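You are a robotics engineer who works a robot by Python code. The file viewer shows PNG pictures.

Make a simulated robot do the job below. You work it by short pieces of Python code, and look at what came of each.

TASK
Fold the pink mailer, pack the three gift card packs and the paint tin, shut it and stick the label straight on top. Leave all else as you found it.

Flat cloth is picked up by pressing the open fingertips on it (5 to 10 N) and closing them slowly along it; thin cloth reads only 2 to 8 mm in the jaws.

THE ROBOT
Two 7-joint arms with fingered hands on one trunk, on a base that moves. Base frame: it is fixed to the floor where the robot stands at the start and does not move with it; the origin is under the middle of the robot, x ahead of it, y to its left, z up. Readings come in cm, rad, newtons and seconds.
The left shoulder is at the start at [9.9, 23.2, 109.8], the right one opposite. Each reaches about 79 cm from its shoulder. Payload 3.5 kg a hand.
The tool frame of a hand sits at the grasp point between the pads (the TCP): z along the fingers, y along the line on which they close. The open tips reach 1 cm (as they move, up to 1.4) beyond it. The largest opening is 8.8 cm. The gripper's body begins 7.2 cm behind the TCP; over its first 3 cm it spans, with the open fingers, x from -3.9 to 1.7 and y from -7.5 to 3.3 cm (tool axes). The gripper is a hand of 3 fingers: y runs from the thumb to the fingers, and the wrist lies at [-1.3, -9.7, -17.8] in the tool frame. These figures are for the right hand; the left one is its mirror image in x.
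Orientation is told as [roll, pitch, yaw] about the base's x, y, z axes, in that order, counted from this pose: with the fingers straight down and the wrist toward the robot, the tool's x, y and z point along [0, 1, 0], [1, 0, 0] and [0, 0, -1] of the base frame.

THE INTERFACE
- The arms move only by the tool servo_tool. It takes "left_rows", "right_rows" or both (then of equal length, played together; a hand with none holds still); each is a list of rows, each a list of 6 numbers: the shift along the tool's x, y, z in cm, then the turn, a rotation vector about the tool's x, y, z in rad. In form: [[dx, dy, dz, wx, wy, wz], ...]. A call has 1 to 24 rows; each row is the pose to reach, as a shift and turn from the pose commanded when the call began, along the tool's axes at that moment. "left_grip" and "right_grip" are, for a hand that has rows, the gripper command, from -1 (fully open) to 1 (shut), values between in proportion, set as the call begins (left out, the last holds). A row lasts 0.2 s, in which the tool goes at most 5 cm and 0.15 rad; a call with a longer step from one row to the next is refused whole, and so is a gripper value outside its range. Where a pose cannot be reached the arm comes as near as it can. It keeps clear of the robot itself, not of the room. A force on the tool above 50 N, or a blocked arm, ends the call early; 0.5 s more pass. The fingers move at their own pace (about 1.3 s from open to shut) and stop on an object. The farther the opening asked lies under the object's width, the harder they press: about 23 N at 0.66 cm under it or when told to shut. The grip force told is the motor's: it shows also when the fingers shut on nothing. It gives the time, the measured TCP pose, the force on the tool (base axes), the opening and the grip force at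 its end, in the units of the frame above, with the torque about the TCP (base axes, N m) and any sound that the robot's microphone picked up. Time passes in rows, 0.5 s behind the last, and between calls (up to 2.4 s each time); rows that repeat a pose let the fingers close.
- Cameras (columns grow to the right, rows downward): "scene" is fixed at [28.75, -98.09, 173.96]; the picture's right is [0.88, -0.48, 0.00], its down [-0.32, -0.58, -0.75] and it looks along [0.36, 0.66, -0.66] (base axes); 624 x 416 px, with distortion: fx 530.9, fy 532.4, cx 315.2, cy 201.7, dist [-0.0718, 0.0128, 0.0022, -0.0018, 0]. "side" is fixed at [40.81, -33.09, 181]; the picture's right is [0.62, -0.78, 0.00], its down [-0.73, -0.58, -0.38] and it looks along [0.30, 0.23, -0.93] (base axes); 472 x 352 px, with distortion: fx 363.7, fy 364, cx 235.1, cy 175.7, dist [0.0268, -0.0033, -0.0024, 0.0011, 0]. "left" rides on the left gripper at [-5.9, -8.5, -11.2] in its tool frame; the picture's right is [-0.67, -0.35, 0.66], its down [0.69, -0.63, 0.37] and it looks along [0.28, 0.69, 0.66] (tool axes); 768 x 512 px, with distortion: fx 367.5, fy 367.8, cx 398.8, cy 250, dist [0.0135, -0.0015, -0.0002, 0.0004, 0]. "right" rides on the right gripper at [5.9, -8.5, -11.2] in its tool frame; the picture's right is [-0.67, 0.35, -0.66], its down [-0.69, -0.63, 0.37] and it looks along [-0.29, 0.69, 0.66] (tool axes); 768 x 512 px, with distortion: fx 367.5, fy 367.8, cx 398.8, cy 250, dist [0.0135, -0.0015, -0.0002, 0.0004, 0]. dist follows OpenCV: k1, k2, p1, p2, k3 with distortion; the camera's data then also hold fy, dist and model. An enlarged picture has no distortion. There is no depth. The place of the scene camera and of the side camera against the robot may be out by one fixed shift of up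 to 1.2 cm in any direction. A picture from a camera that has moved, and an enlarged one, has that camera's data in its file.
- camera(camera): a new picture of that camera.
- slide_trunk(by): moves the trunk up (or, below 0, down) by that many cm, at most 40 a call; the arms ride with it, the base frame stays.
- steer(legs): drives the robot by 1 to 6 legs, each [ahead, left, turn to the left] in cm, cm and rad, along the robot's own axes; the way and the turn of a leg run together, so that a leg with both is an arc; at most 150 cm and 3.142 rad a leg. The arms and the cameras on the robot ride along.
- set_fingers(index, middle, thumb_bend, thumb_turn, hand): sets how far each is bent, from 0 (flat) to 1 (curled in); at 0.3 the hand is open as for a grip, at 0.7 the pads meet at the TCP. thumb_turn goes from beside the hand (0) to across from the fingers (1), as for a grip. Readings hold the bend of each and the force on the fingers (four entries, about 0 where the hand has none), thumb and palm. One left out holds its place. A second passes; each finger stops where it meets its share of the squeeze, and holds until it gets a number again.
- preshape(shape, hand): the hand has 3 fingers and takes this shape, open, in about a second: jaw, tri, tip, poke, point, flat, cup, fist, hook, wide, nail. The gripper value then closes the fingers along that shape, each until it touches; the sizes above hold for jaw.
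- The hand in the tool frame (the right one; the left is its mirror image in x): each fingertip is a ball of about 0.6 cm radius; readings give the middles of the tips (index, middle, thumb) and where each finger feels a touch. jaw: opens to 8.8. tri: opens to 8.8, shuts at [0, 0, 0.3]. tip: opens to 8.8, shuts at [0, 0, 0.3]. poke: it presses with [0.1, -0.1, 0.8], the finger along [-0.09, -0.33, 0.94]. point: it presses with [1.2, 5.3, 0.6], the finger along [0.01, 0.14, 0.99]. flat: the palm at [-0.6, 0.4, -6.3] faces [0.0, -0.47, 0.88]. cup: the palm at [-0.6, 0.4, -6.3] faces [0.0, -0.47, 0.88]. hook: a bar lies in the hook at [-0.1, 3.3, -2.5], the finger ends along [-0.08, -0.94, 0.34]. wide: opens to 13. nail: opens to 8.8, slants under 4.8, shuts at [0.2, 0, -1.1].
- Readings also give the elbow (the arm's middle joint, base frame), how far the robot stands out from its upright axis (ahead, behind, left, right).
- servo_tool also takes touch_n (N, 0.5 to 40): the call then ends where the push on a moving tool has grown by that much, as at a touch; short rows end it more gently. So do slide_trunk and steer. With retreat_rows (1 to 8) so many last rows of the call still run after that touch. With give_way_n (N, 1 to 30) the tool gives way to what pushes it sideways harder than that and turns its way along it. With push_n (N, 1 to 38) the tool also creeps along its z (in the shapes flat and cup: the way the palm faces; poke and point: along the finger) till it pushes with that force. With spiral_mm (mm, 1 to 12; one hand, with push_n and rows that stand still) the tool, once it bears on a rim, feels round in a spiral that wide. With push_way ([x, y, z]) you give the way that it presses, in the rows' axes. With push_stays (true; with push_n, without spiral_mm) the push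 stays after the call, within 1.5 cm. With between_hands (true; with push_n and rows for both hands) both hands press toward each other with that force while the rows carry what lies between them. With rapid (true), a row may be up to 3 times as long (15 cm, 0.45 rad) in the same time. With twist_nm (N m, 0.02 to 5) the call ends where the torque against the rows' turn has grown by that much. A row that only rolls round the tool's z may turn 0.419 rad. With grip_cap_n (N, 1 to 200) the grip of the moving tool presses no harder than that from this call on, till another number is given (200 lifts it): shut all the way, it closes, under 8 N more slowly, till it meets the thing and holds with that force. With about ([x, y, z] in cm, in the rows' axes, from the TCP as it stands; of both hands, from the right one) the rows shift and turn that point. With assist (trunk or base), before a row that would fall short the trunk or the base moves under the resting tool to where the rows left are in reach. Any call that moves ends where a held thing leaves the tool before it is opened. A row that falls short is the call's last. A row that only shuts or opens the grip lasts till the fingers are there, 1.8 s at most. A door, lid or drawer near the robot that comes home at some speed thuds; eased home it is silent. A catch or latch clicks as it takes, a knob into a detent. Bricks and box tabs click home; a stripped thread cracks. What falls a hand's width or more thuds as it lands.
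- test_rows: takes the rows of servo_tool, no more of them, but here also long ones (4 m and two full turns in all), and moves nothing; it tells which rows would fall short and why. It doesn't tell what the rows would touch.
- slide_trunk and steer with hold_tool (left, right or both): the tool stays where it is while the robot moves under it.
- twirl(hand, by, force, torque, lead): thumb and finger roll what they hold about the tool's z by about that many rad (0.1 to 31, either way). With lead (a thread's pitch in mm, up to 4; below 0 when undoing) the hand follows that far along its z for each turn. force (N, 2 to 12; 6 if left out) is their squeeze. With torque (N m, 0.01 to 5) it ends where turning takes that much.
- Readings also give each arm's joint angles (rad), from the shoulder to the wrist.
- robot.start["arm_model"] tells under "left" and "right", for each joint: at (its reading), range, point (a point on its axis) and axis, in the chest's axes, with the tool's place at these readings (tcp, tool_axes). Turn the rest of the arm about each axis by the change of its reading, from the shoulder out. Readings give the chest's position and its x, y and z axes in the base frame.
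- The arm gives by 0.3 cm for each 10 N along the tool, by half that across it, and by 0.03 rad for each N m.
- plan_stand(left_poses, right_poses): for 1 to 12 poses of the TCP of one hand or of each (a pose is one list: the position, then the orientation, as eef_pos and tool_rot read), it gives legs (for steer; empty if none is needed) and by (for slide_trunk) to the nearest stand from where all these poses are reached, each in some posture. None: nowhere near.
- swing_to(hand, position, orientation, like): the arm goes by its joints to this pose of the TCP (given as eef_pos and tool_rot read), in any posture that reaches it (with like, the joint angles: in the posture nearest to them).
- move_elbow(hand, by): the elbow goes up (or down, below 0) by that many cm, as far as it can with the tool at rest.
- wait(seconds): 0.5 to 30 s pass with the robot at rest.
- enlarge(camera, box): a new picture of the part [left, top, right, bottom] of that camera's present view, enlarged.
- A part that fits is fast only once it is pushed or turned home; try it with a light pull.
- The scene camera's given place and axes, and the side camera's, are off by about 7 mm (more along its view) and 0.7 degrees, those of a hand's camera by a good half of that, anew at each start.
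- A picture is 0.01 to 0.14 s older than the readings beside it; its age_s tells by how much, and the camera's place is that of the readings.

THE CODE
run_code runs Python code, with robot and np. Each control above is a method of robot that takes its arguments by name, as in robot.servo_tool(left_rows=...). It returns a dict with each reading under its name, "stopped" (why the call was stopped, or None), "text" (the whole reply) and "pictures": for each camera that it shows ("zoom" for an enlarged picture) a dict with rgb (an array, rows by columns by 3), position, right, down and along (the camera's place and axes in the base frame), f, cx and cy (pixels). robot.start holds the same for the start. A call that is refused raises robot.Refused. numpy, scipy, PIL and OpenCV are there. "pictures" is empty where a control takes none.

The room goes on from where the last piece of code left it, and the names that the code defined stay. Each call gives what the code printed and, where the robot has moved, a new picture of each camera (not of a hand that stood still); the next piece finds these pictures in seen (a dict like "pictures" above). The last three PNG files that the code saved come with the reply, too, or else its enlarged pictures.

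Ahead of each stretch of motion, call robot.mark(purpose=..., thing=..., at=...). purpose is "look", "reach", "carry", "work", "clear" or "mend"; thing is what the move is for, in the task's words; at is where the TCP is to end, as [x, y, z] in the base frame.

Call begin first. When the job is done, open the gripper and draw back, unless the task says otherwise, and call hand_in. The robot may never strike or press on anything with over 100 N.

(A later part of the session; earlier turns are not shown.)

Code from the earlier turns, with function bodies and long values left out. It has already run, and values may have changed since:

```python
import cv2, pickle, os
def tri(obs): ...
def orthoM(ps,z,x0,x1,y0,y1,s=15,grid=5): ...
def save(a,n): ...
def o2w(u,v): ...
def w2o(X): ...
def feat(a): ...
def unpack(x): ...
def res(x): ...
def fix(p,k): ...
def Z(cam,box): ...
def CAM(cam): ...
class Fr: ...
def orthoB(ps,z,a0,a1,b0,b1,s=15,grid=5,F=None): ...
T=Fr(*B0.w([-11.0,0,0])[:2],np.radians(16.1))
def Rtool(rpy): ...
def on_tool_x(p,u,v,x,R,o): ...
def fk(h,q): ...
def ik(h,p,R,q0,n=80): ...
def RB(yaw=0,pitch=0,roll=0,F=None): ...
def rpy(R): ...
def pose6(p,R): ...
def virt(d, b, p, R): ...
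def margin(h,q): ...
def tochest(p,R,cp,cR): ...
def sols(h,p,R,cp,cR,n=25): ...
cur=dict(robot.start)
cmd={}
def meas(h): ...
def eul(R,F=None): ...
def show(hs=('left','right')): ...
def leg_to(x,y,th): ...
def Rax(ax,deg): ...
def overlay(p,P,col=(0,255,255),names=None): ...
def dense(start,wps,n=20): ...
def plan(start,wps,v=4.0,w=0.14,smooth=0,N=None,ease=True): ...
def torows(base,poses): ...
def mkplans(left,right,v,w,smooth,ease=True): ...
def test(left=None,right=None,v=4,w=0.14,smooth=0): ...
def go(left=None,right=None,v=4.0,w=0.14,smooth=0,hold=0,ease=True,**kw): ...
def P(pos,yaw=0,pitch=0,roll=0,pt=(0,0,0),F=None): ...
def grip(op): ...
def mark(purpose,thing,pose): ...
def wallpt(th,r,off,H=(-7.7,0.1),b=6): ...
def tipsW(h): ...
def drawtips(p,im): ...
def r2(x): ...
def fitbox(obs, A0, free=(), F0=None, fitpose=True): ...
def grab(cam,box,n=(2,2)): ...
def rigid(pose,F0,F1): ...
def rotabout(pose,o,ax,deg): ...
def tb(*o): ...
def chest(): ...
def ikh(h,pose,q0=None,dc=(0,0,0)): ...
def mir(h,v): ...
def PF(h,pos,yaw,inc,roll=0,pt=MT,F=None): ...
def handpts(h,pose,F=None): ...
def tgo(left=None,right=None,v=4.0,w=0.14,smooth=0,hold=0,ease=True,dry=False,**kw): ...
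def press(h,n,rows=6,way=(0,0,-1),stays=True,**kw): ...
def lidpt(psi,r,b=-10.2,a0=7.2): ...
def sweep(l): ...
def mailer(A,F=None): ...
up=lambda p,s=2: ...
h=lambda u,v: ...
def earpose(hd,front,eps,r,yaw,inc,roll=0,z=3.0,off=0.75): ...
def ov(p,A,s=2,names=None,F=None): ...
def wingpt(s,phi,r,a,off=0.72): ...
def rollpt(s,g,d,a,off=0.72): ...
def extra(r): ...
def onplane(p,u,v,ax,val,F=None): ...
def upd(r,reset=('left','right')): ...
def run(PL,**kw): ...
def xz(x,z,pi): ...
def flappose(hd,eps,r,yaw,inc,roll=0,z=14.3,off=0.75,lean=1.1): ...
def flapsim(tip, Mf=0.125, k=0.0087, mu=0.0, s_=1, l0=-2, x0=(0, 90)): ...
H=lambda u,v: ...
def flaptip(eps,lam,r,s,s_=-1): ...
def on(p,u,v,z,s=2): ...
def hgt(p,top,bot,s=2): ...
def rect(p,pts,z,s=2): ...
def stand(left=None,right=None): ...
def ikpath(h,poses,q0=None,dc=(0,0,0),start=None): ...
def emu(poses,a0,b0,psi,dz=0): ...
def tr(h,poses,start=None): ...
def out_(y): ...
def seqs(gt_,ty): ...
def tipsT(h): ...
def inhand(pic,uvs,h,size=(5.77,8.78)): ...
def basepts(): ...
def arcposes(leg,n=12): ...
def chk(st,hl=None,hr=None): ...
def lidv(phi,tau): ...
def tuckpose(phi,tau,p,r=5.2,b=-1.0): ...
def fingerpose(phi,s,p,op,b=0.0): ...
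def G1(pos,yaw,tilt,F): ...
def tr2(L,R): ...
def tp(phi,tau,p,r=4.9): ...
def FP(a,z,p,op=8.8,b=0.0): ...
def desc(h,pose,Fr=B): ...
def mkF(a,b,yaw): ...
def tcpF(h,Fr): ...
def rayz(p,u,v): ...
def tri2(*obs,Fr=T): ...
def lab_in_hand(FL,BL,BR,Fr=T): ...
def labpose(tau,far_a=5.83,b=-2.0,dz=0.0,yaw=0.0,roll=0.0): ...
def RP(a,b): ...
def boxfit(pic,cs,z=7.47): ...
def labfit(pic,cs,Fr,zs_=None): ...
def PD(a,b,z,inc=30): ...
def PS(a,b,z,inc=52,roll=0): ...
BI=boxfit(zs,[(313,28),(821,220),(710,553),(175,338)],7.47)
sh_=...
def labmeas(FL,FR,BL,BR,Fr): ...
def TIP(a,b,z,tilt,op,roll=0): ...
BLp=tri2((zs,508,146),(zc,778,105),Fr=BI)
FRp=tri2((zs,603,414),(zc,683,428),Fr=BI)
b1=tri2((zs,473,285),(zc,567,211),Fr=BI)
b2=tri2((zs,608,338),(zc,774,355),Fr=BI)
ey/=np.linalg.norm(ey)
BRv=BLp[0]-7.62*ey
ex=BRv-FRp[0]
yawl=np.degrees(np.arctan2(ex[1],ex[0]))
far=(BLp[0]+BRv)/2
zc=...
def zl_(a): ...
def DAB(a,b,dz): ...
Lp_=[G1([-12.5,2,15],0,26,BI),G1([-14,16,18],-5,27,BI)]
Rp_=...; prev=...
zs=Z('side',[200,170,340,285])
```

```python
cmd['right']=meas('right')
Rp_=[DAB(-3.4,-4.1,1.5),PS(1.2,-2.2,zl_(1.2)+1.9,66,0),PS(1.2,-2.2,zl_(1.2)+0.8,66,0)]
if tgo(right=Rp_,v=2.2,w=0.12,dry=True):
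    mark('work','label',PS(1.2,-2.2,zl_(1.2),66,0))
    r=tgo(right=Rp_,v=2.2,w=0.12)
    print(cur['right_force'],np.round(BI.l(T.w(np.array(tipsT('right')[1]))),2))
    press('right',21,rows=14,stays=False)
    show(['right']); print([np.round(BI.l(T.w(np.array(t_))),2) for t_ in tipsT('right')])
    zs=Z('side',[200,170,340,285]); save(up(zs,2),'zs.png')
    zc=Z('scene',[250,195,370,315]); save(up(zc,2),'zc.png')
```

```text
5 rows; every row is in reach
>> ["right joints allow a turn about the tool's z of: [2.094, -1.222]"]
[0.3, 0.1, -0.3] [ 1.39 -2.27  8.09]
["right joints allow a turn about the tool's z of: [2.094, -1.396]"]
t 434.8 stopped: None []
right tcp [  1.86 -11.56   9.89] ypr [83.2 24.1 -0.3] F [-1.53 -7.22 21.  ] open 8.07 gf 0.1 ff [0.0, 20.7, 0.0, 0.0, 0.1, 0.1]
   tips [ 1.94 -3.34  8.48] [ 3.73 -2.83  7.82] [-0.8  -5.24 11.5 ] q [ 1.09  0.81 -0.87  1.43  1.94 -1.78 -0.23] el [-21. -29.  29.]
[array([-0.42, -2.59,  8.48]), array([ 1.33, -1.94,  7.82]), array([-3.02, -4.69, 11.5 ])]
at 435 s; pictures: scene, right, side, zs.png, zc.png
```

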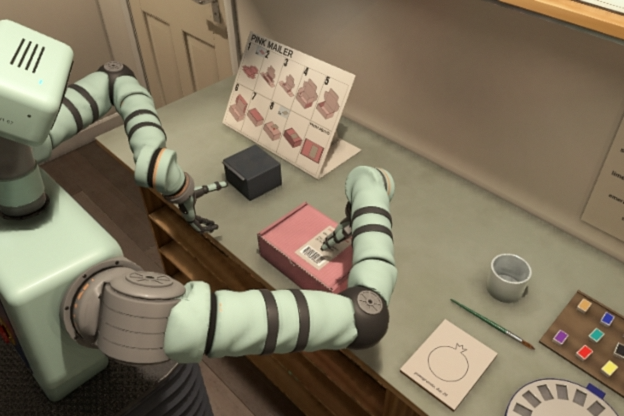

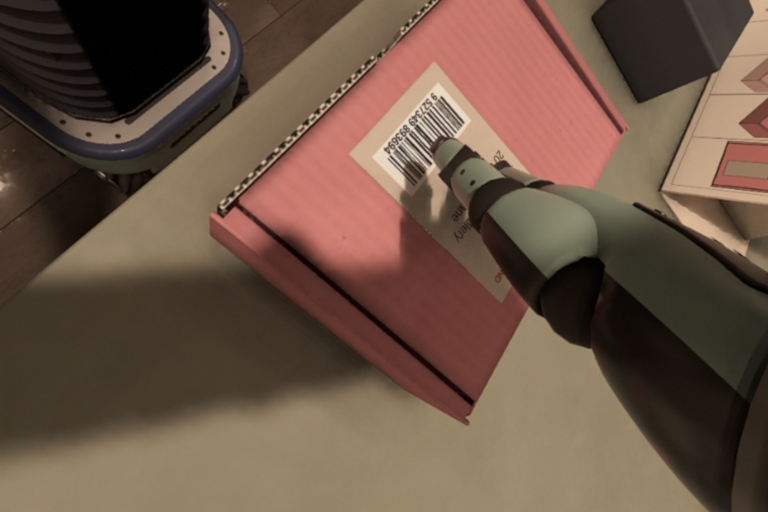

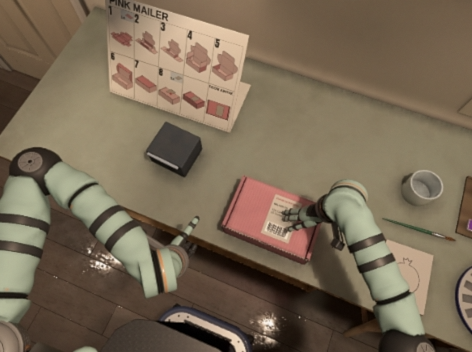

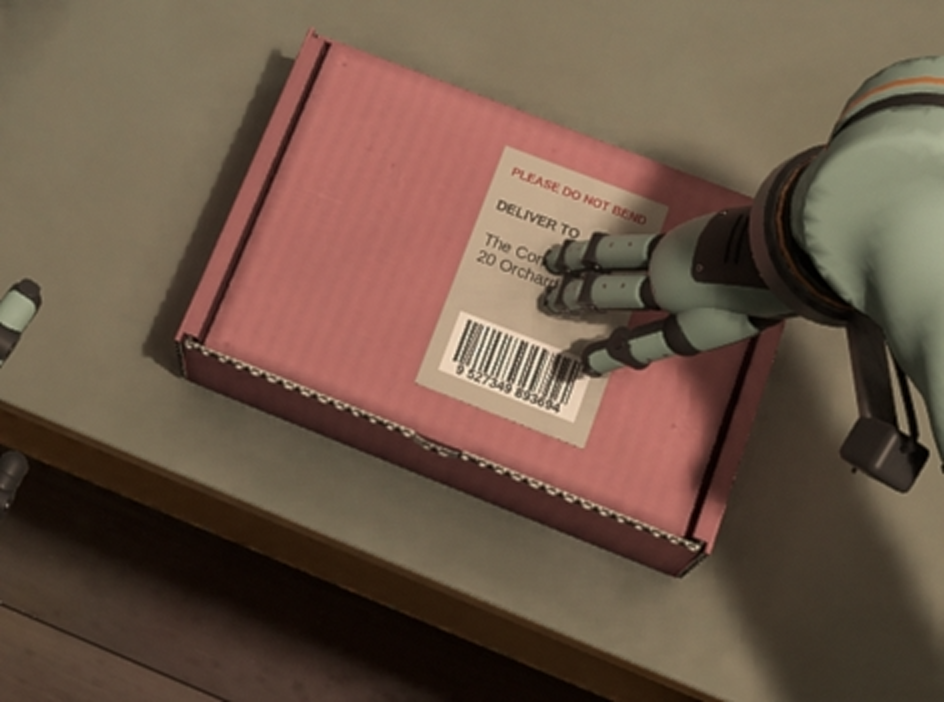

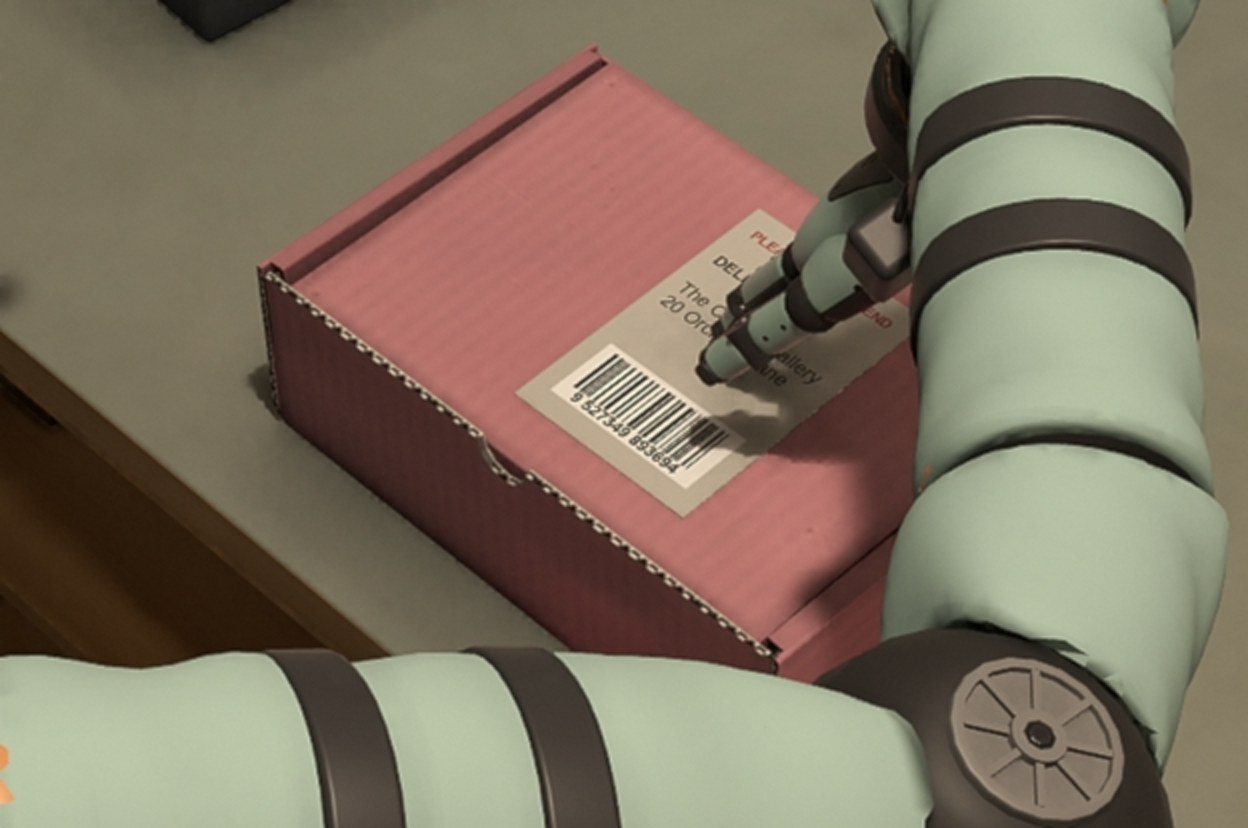

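```python
cmd['right']=meas('right'); pR,RR=cmd['right']
Rp_=[(pR+np.array([0,0,1.2]),RR),(pR+np.array([0,0,3.5]),RR),PS(-3,-10,17,60),PS(-8,-17,21,55)]
if tgo(right=Rp_,v=3.0,w=0.1,smooth=1,dry=True):
    mark('clear','pink mailer',Rp_[-1])
    r=run({'right':[(pR+np.array([0,0,z_]),RR) for z_ in (0.5,1.2,2.4)]+[(pR+BI.R@np.array([-0.6,-1.2,4.4]),RR),PS(-1.2,-6.2,14.3,62),PS(-3,-9.2,16.6,60),PS(-5,-12.3,18.6,58),PS(-6.8,-15,20.1,56),PS(-8,-17,21,55)]},rg=-1)
    show()
    zs=Z('side',[200,170,340,285]); save(up(zs,2),'zs.png')
    zc=Z('scene',[250,195,390,320]); save(up(zc,2),'zc.png')
    a0_=np.hstack([robot.start['pictures']['side']['rgb'],CAM('side')['rgb']]); save(cv2.resize(a0_,None,fx=1.6,fy=1.6,interpolation=cv2.INTER_CUBIC),'cmp.png')
```

```text
9 rows; every row is in reach
>> ["right joints allow a turn about the tool's z of: [2.269, -0.698]"]
t 439.7 stopped: None []
left tcp [-10.44  16.25  18.06] ypr [170.4  63.3  -0.1] F [ 0.08 -0.35 -0.8 ] open 7.99 gf 0.0 ff [0.0, 0.0, 0.0, 0.0, 0.0, 0.1]
   tips [-12.44  17.15  13.37] [-12.55  15.76  13.45] [-8.13 15.84 22.45] q [ 1.52  0.75 -1.41  2.4   1.63 -1.95 -0.62] el [-12.  44.  39.]
right tcp [ -8.42 -25.33  21.93] ypr [84.  18.1  0.7] F [-0.61  0.66  0.4 ] open 8.07 gf 0.2 ff [0.0, 0.1, 0.0, 0.1, 0.0, 0.0]
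   tips [ -8.41 -17.01  21.4 ] [ -6.54 -16.51  20.64] [-11.12 -19.23  24.22] q [ 0.92  1.45 -0.64  1.8   2.44 -1.82 -0.38] el [-34. -40.  39.]
at 441 s; pictures: scene, right, side, zs.png, zc.png, cmp.png
```

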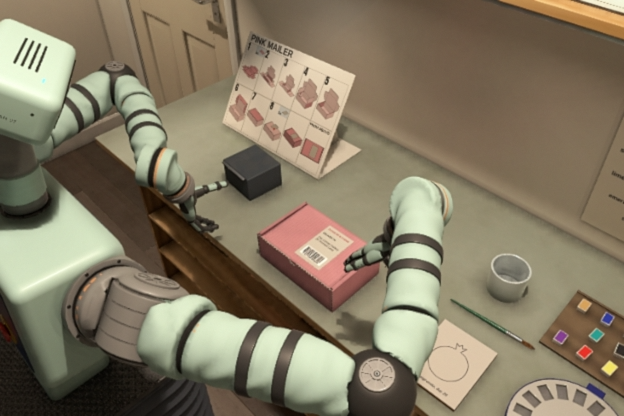

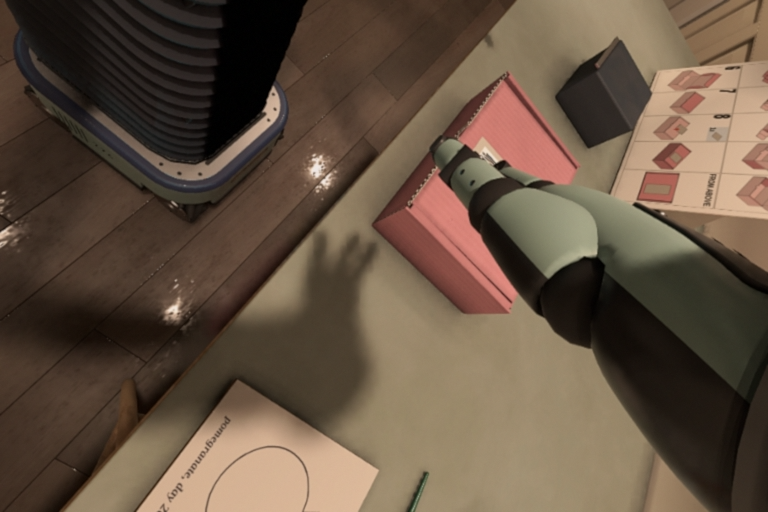

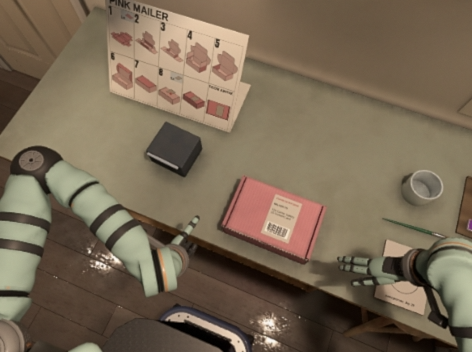

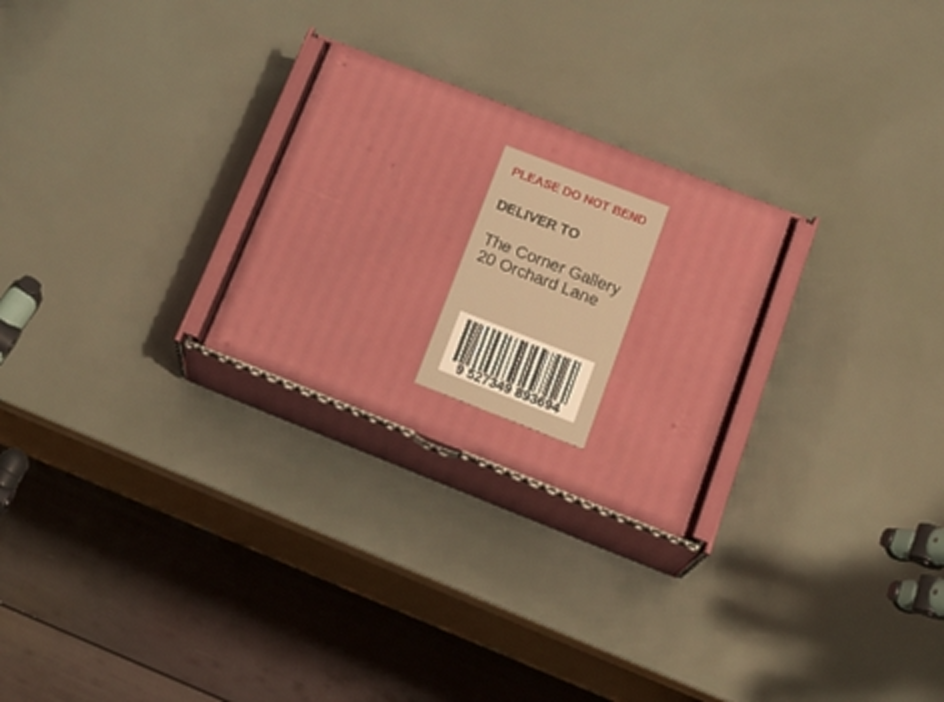

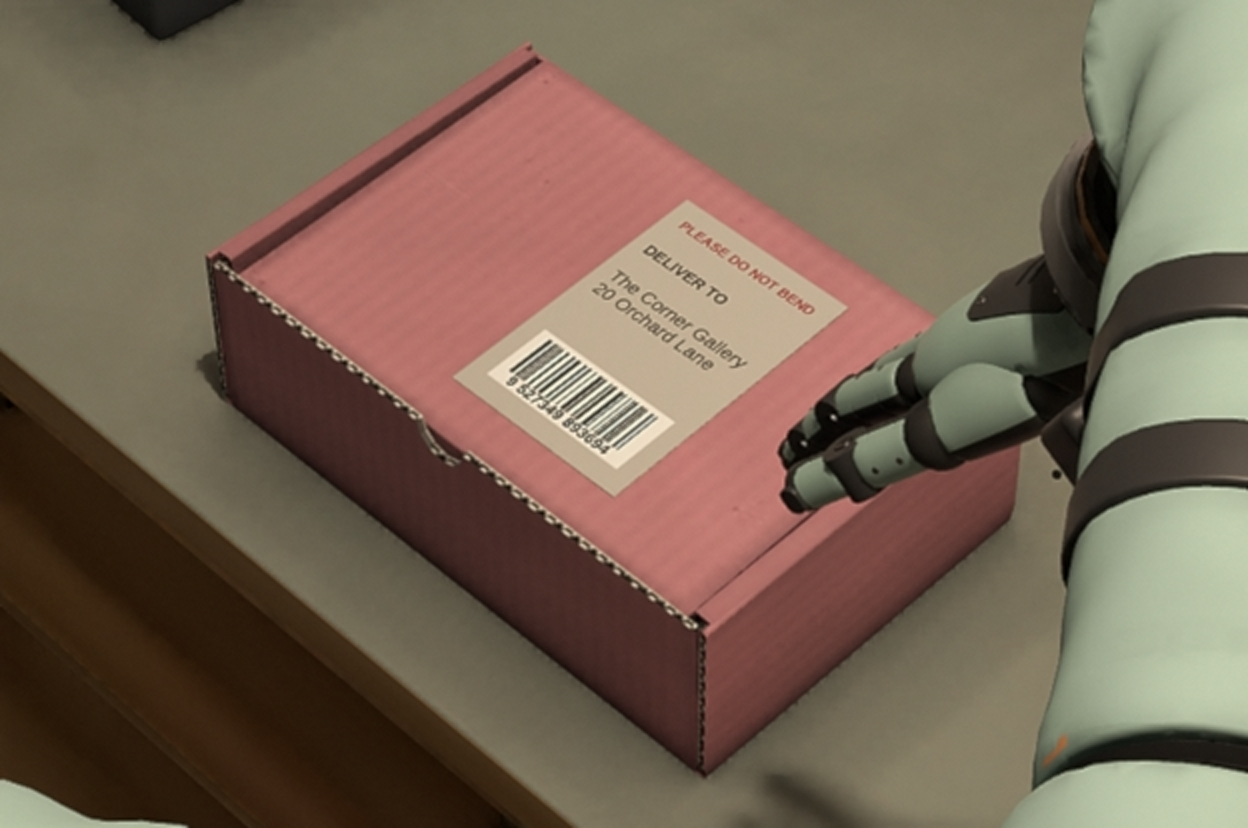

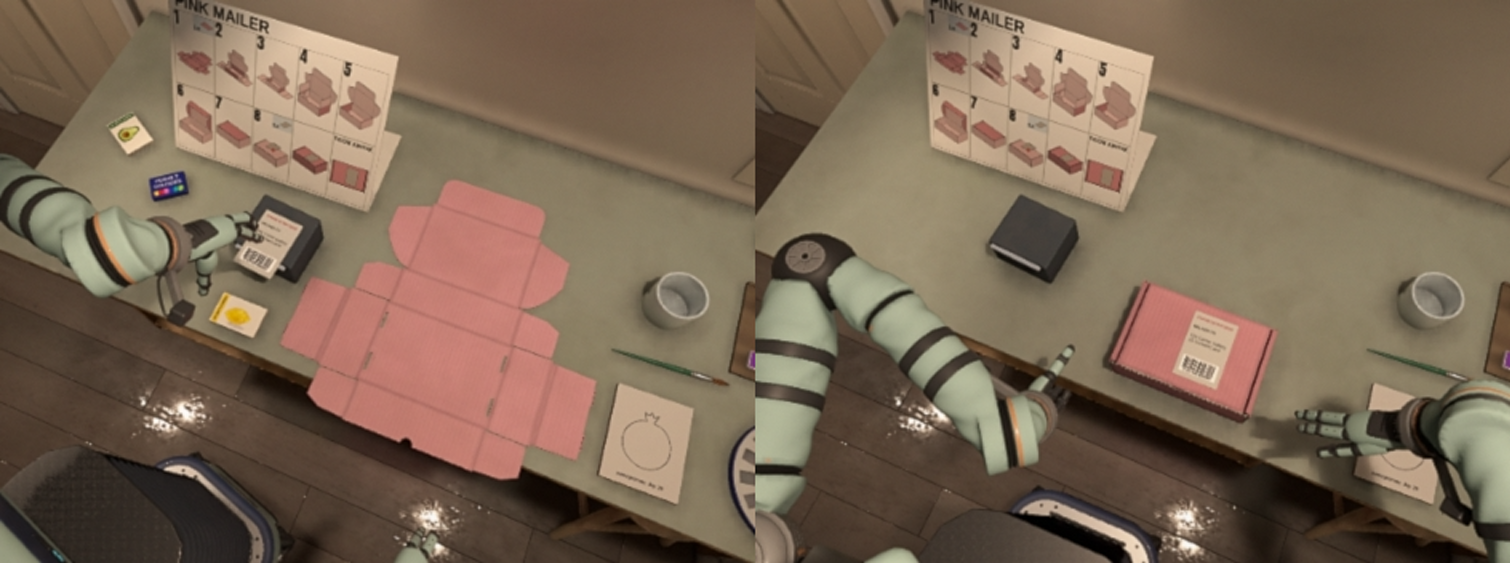

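```python
zs=Z('side',[200,170,340,285]); zc=Z('scene',[250,195,390,320])
BJ=boxfit(zs,[(313,28),(821,220),(710,553),(175,338)],7.47)
q=labmeas(((zs,415,381),(zc,453,377)),((zs,584,448),(zc,614,497)),((zs,507,146),(zc,687,199)),((zs,670,206),(zc,848,308)),BJ)
print('centre',np.round(np.mean(q,0),2))
save(up(zs,2),'zs.png')
```

```text
box [11.93  0.39] 0.07
FL [-5.59  1.9   7.14] [0.01, 0.01]
FR [-5.57 -5.74  7.15] [0.02, 0.02]
BL [5.74 1.86 7.65] [0.0, 0.0]
BR [ 5.85 -5.7   7.52] [0.03, 0.03]
tilt -2.2 roll 0.5 yaw -0.00 far mid [ 5.79 -1.92  7.58] near mid [-5.58 -1.92  7.14]
centre [ 0.11 -1.92  7.36]
at 443 s; pictures: zs.png
```

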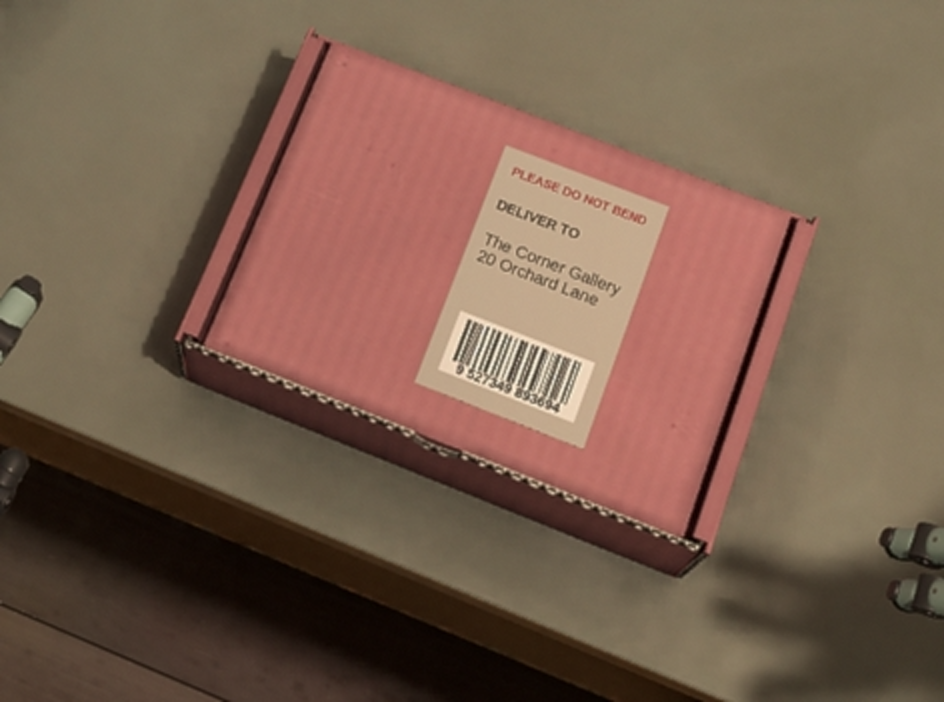

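Request:
hand_in()

```text
Handed in.
```

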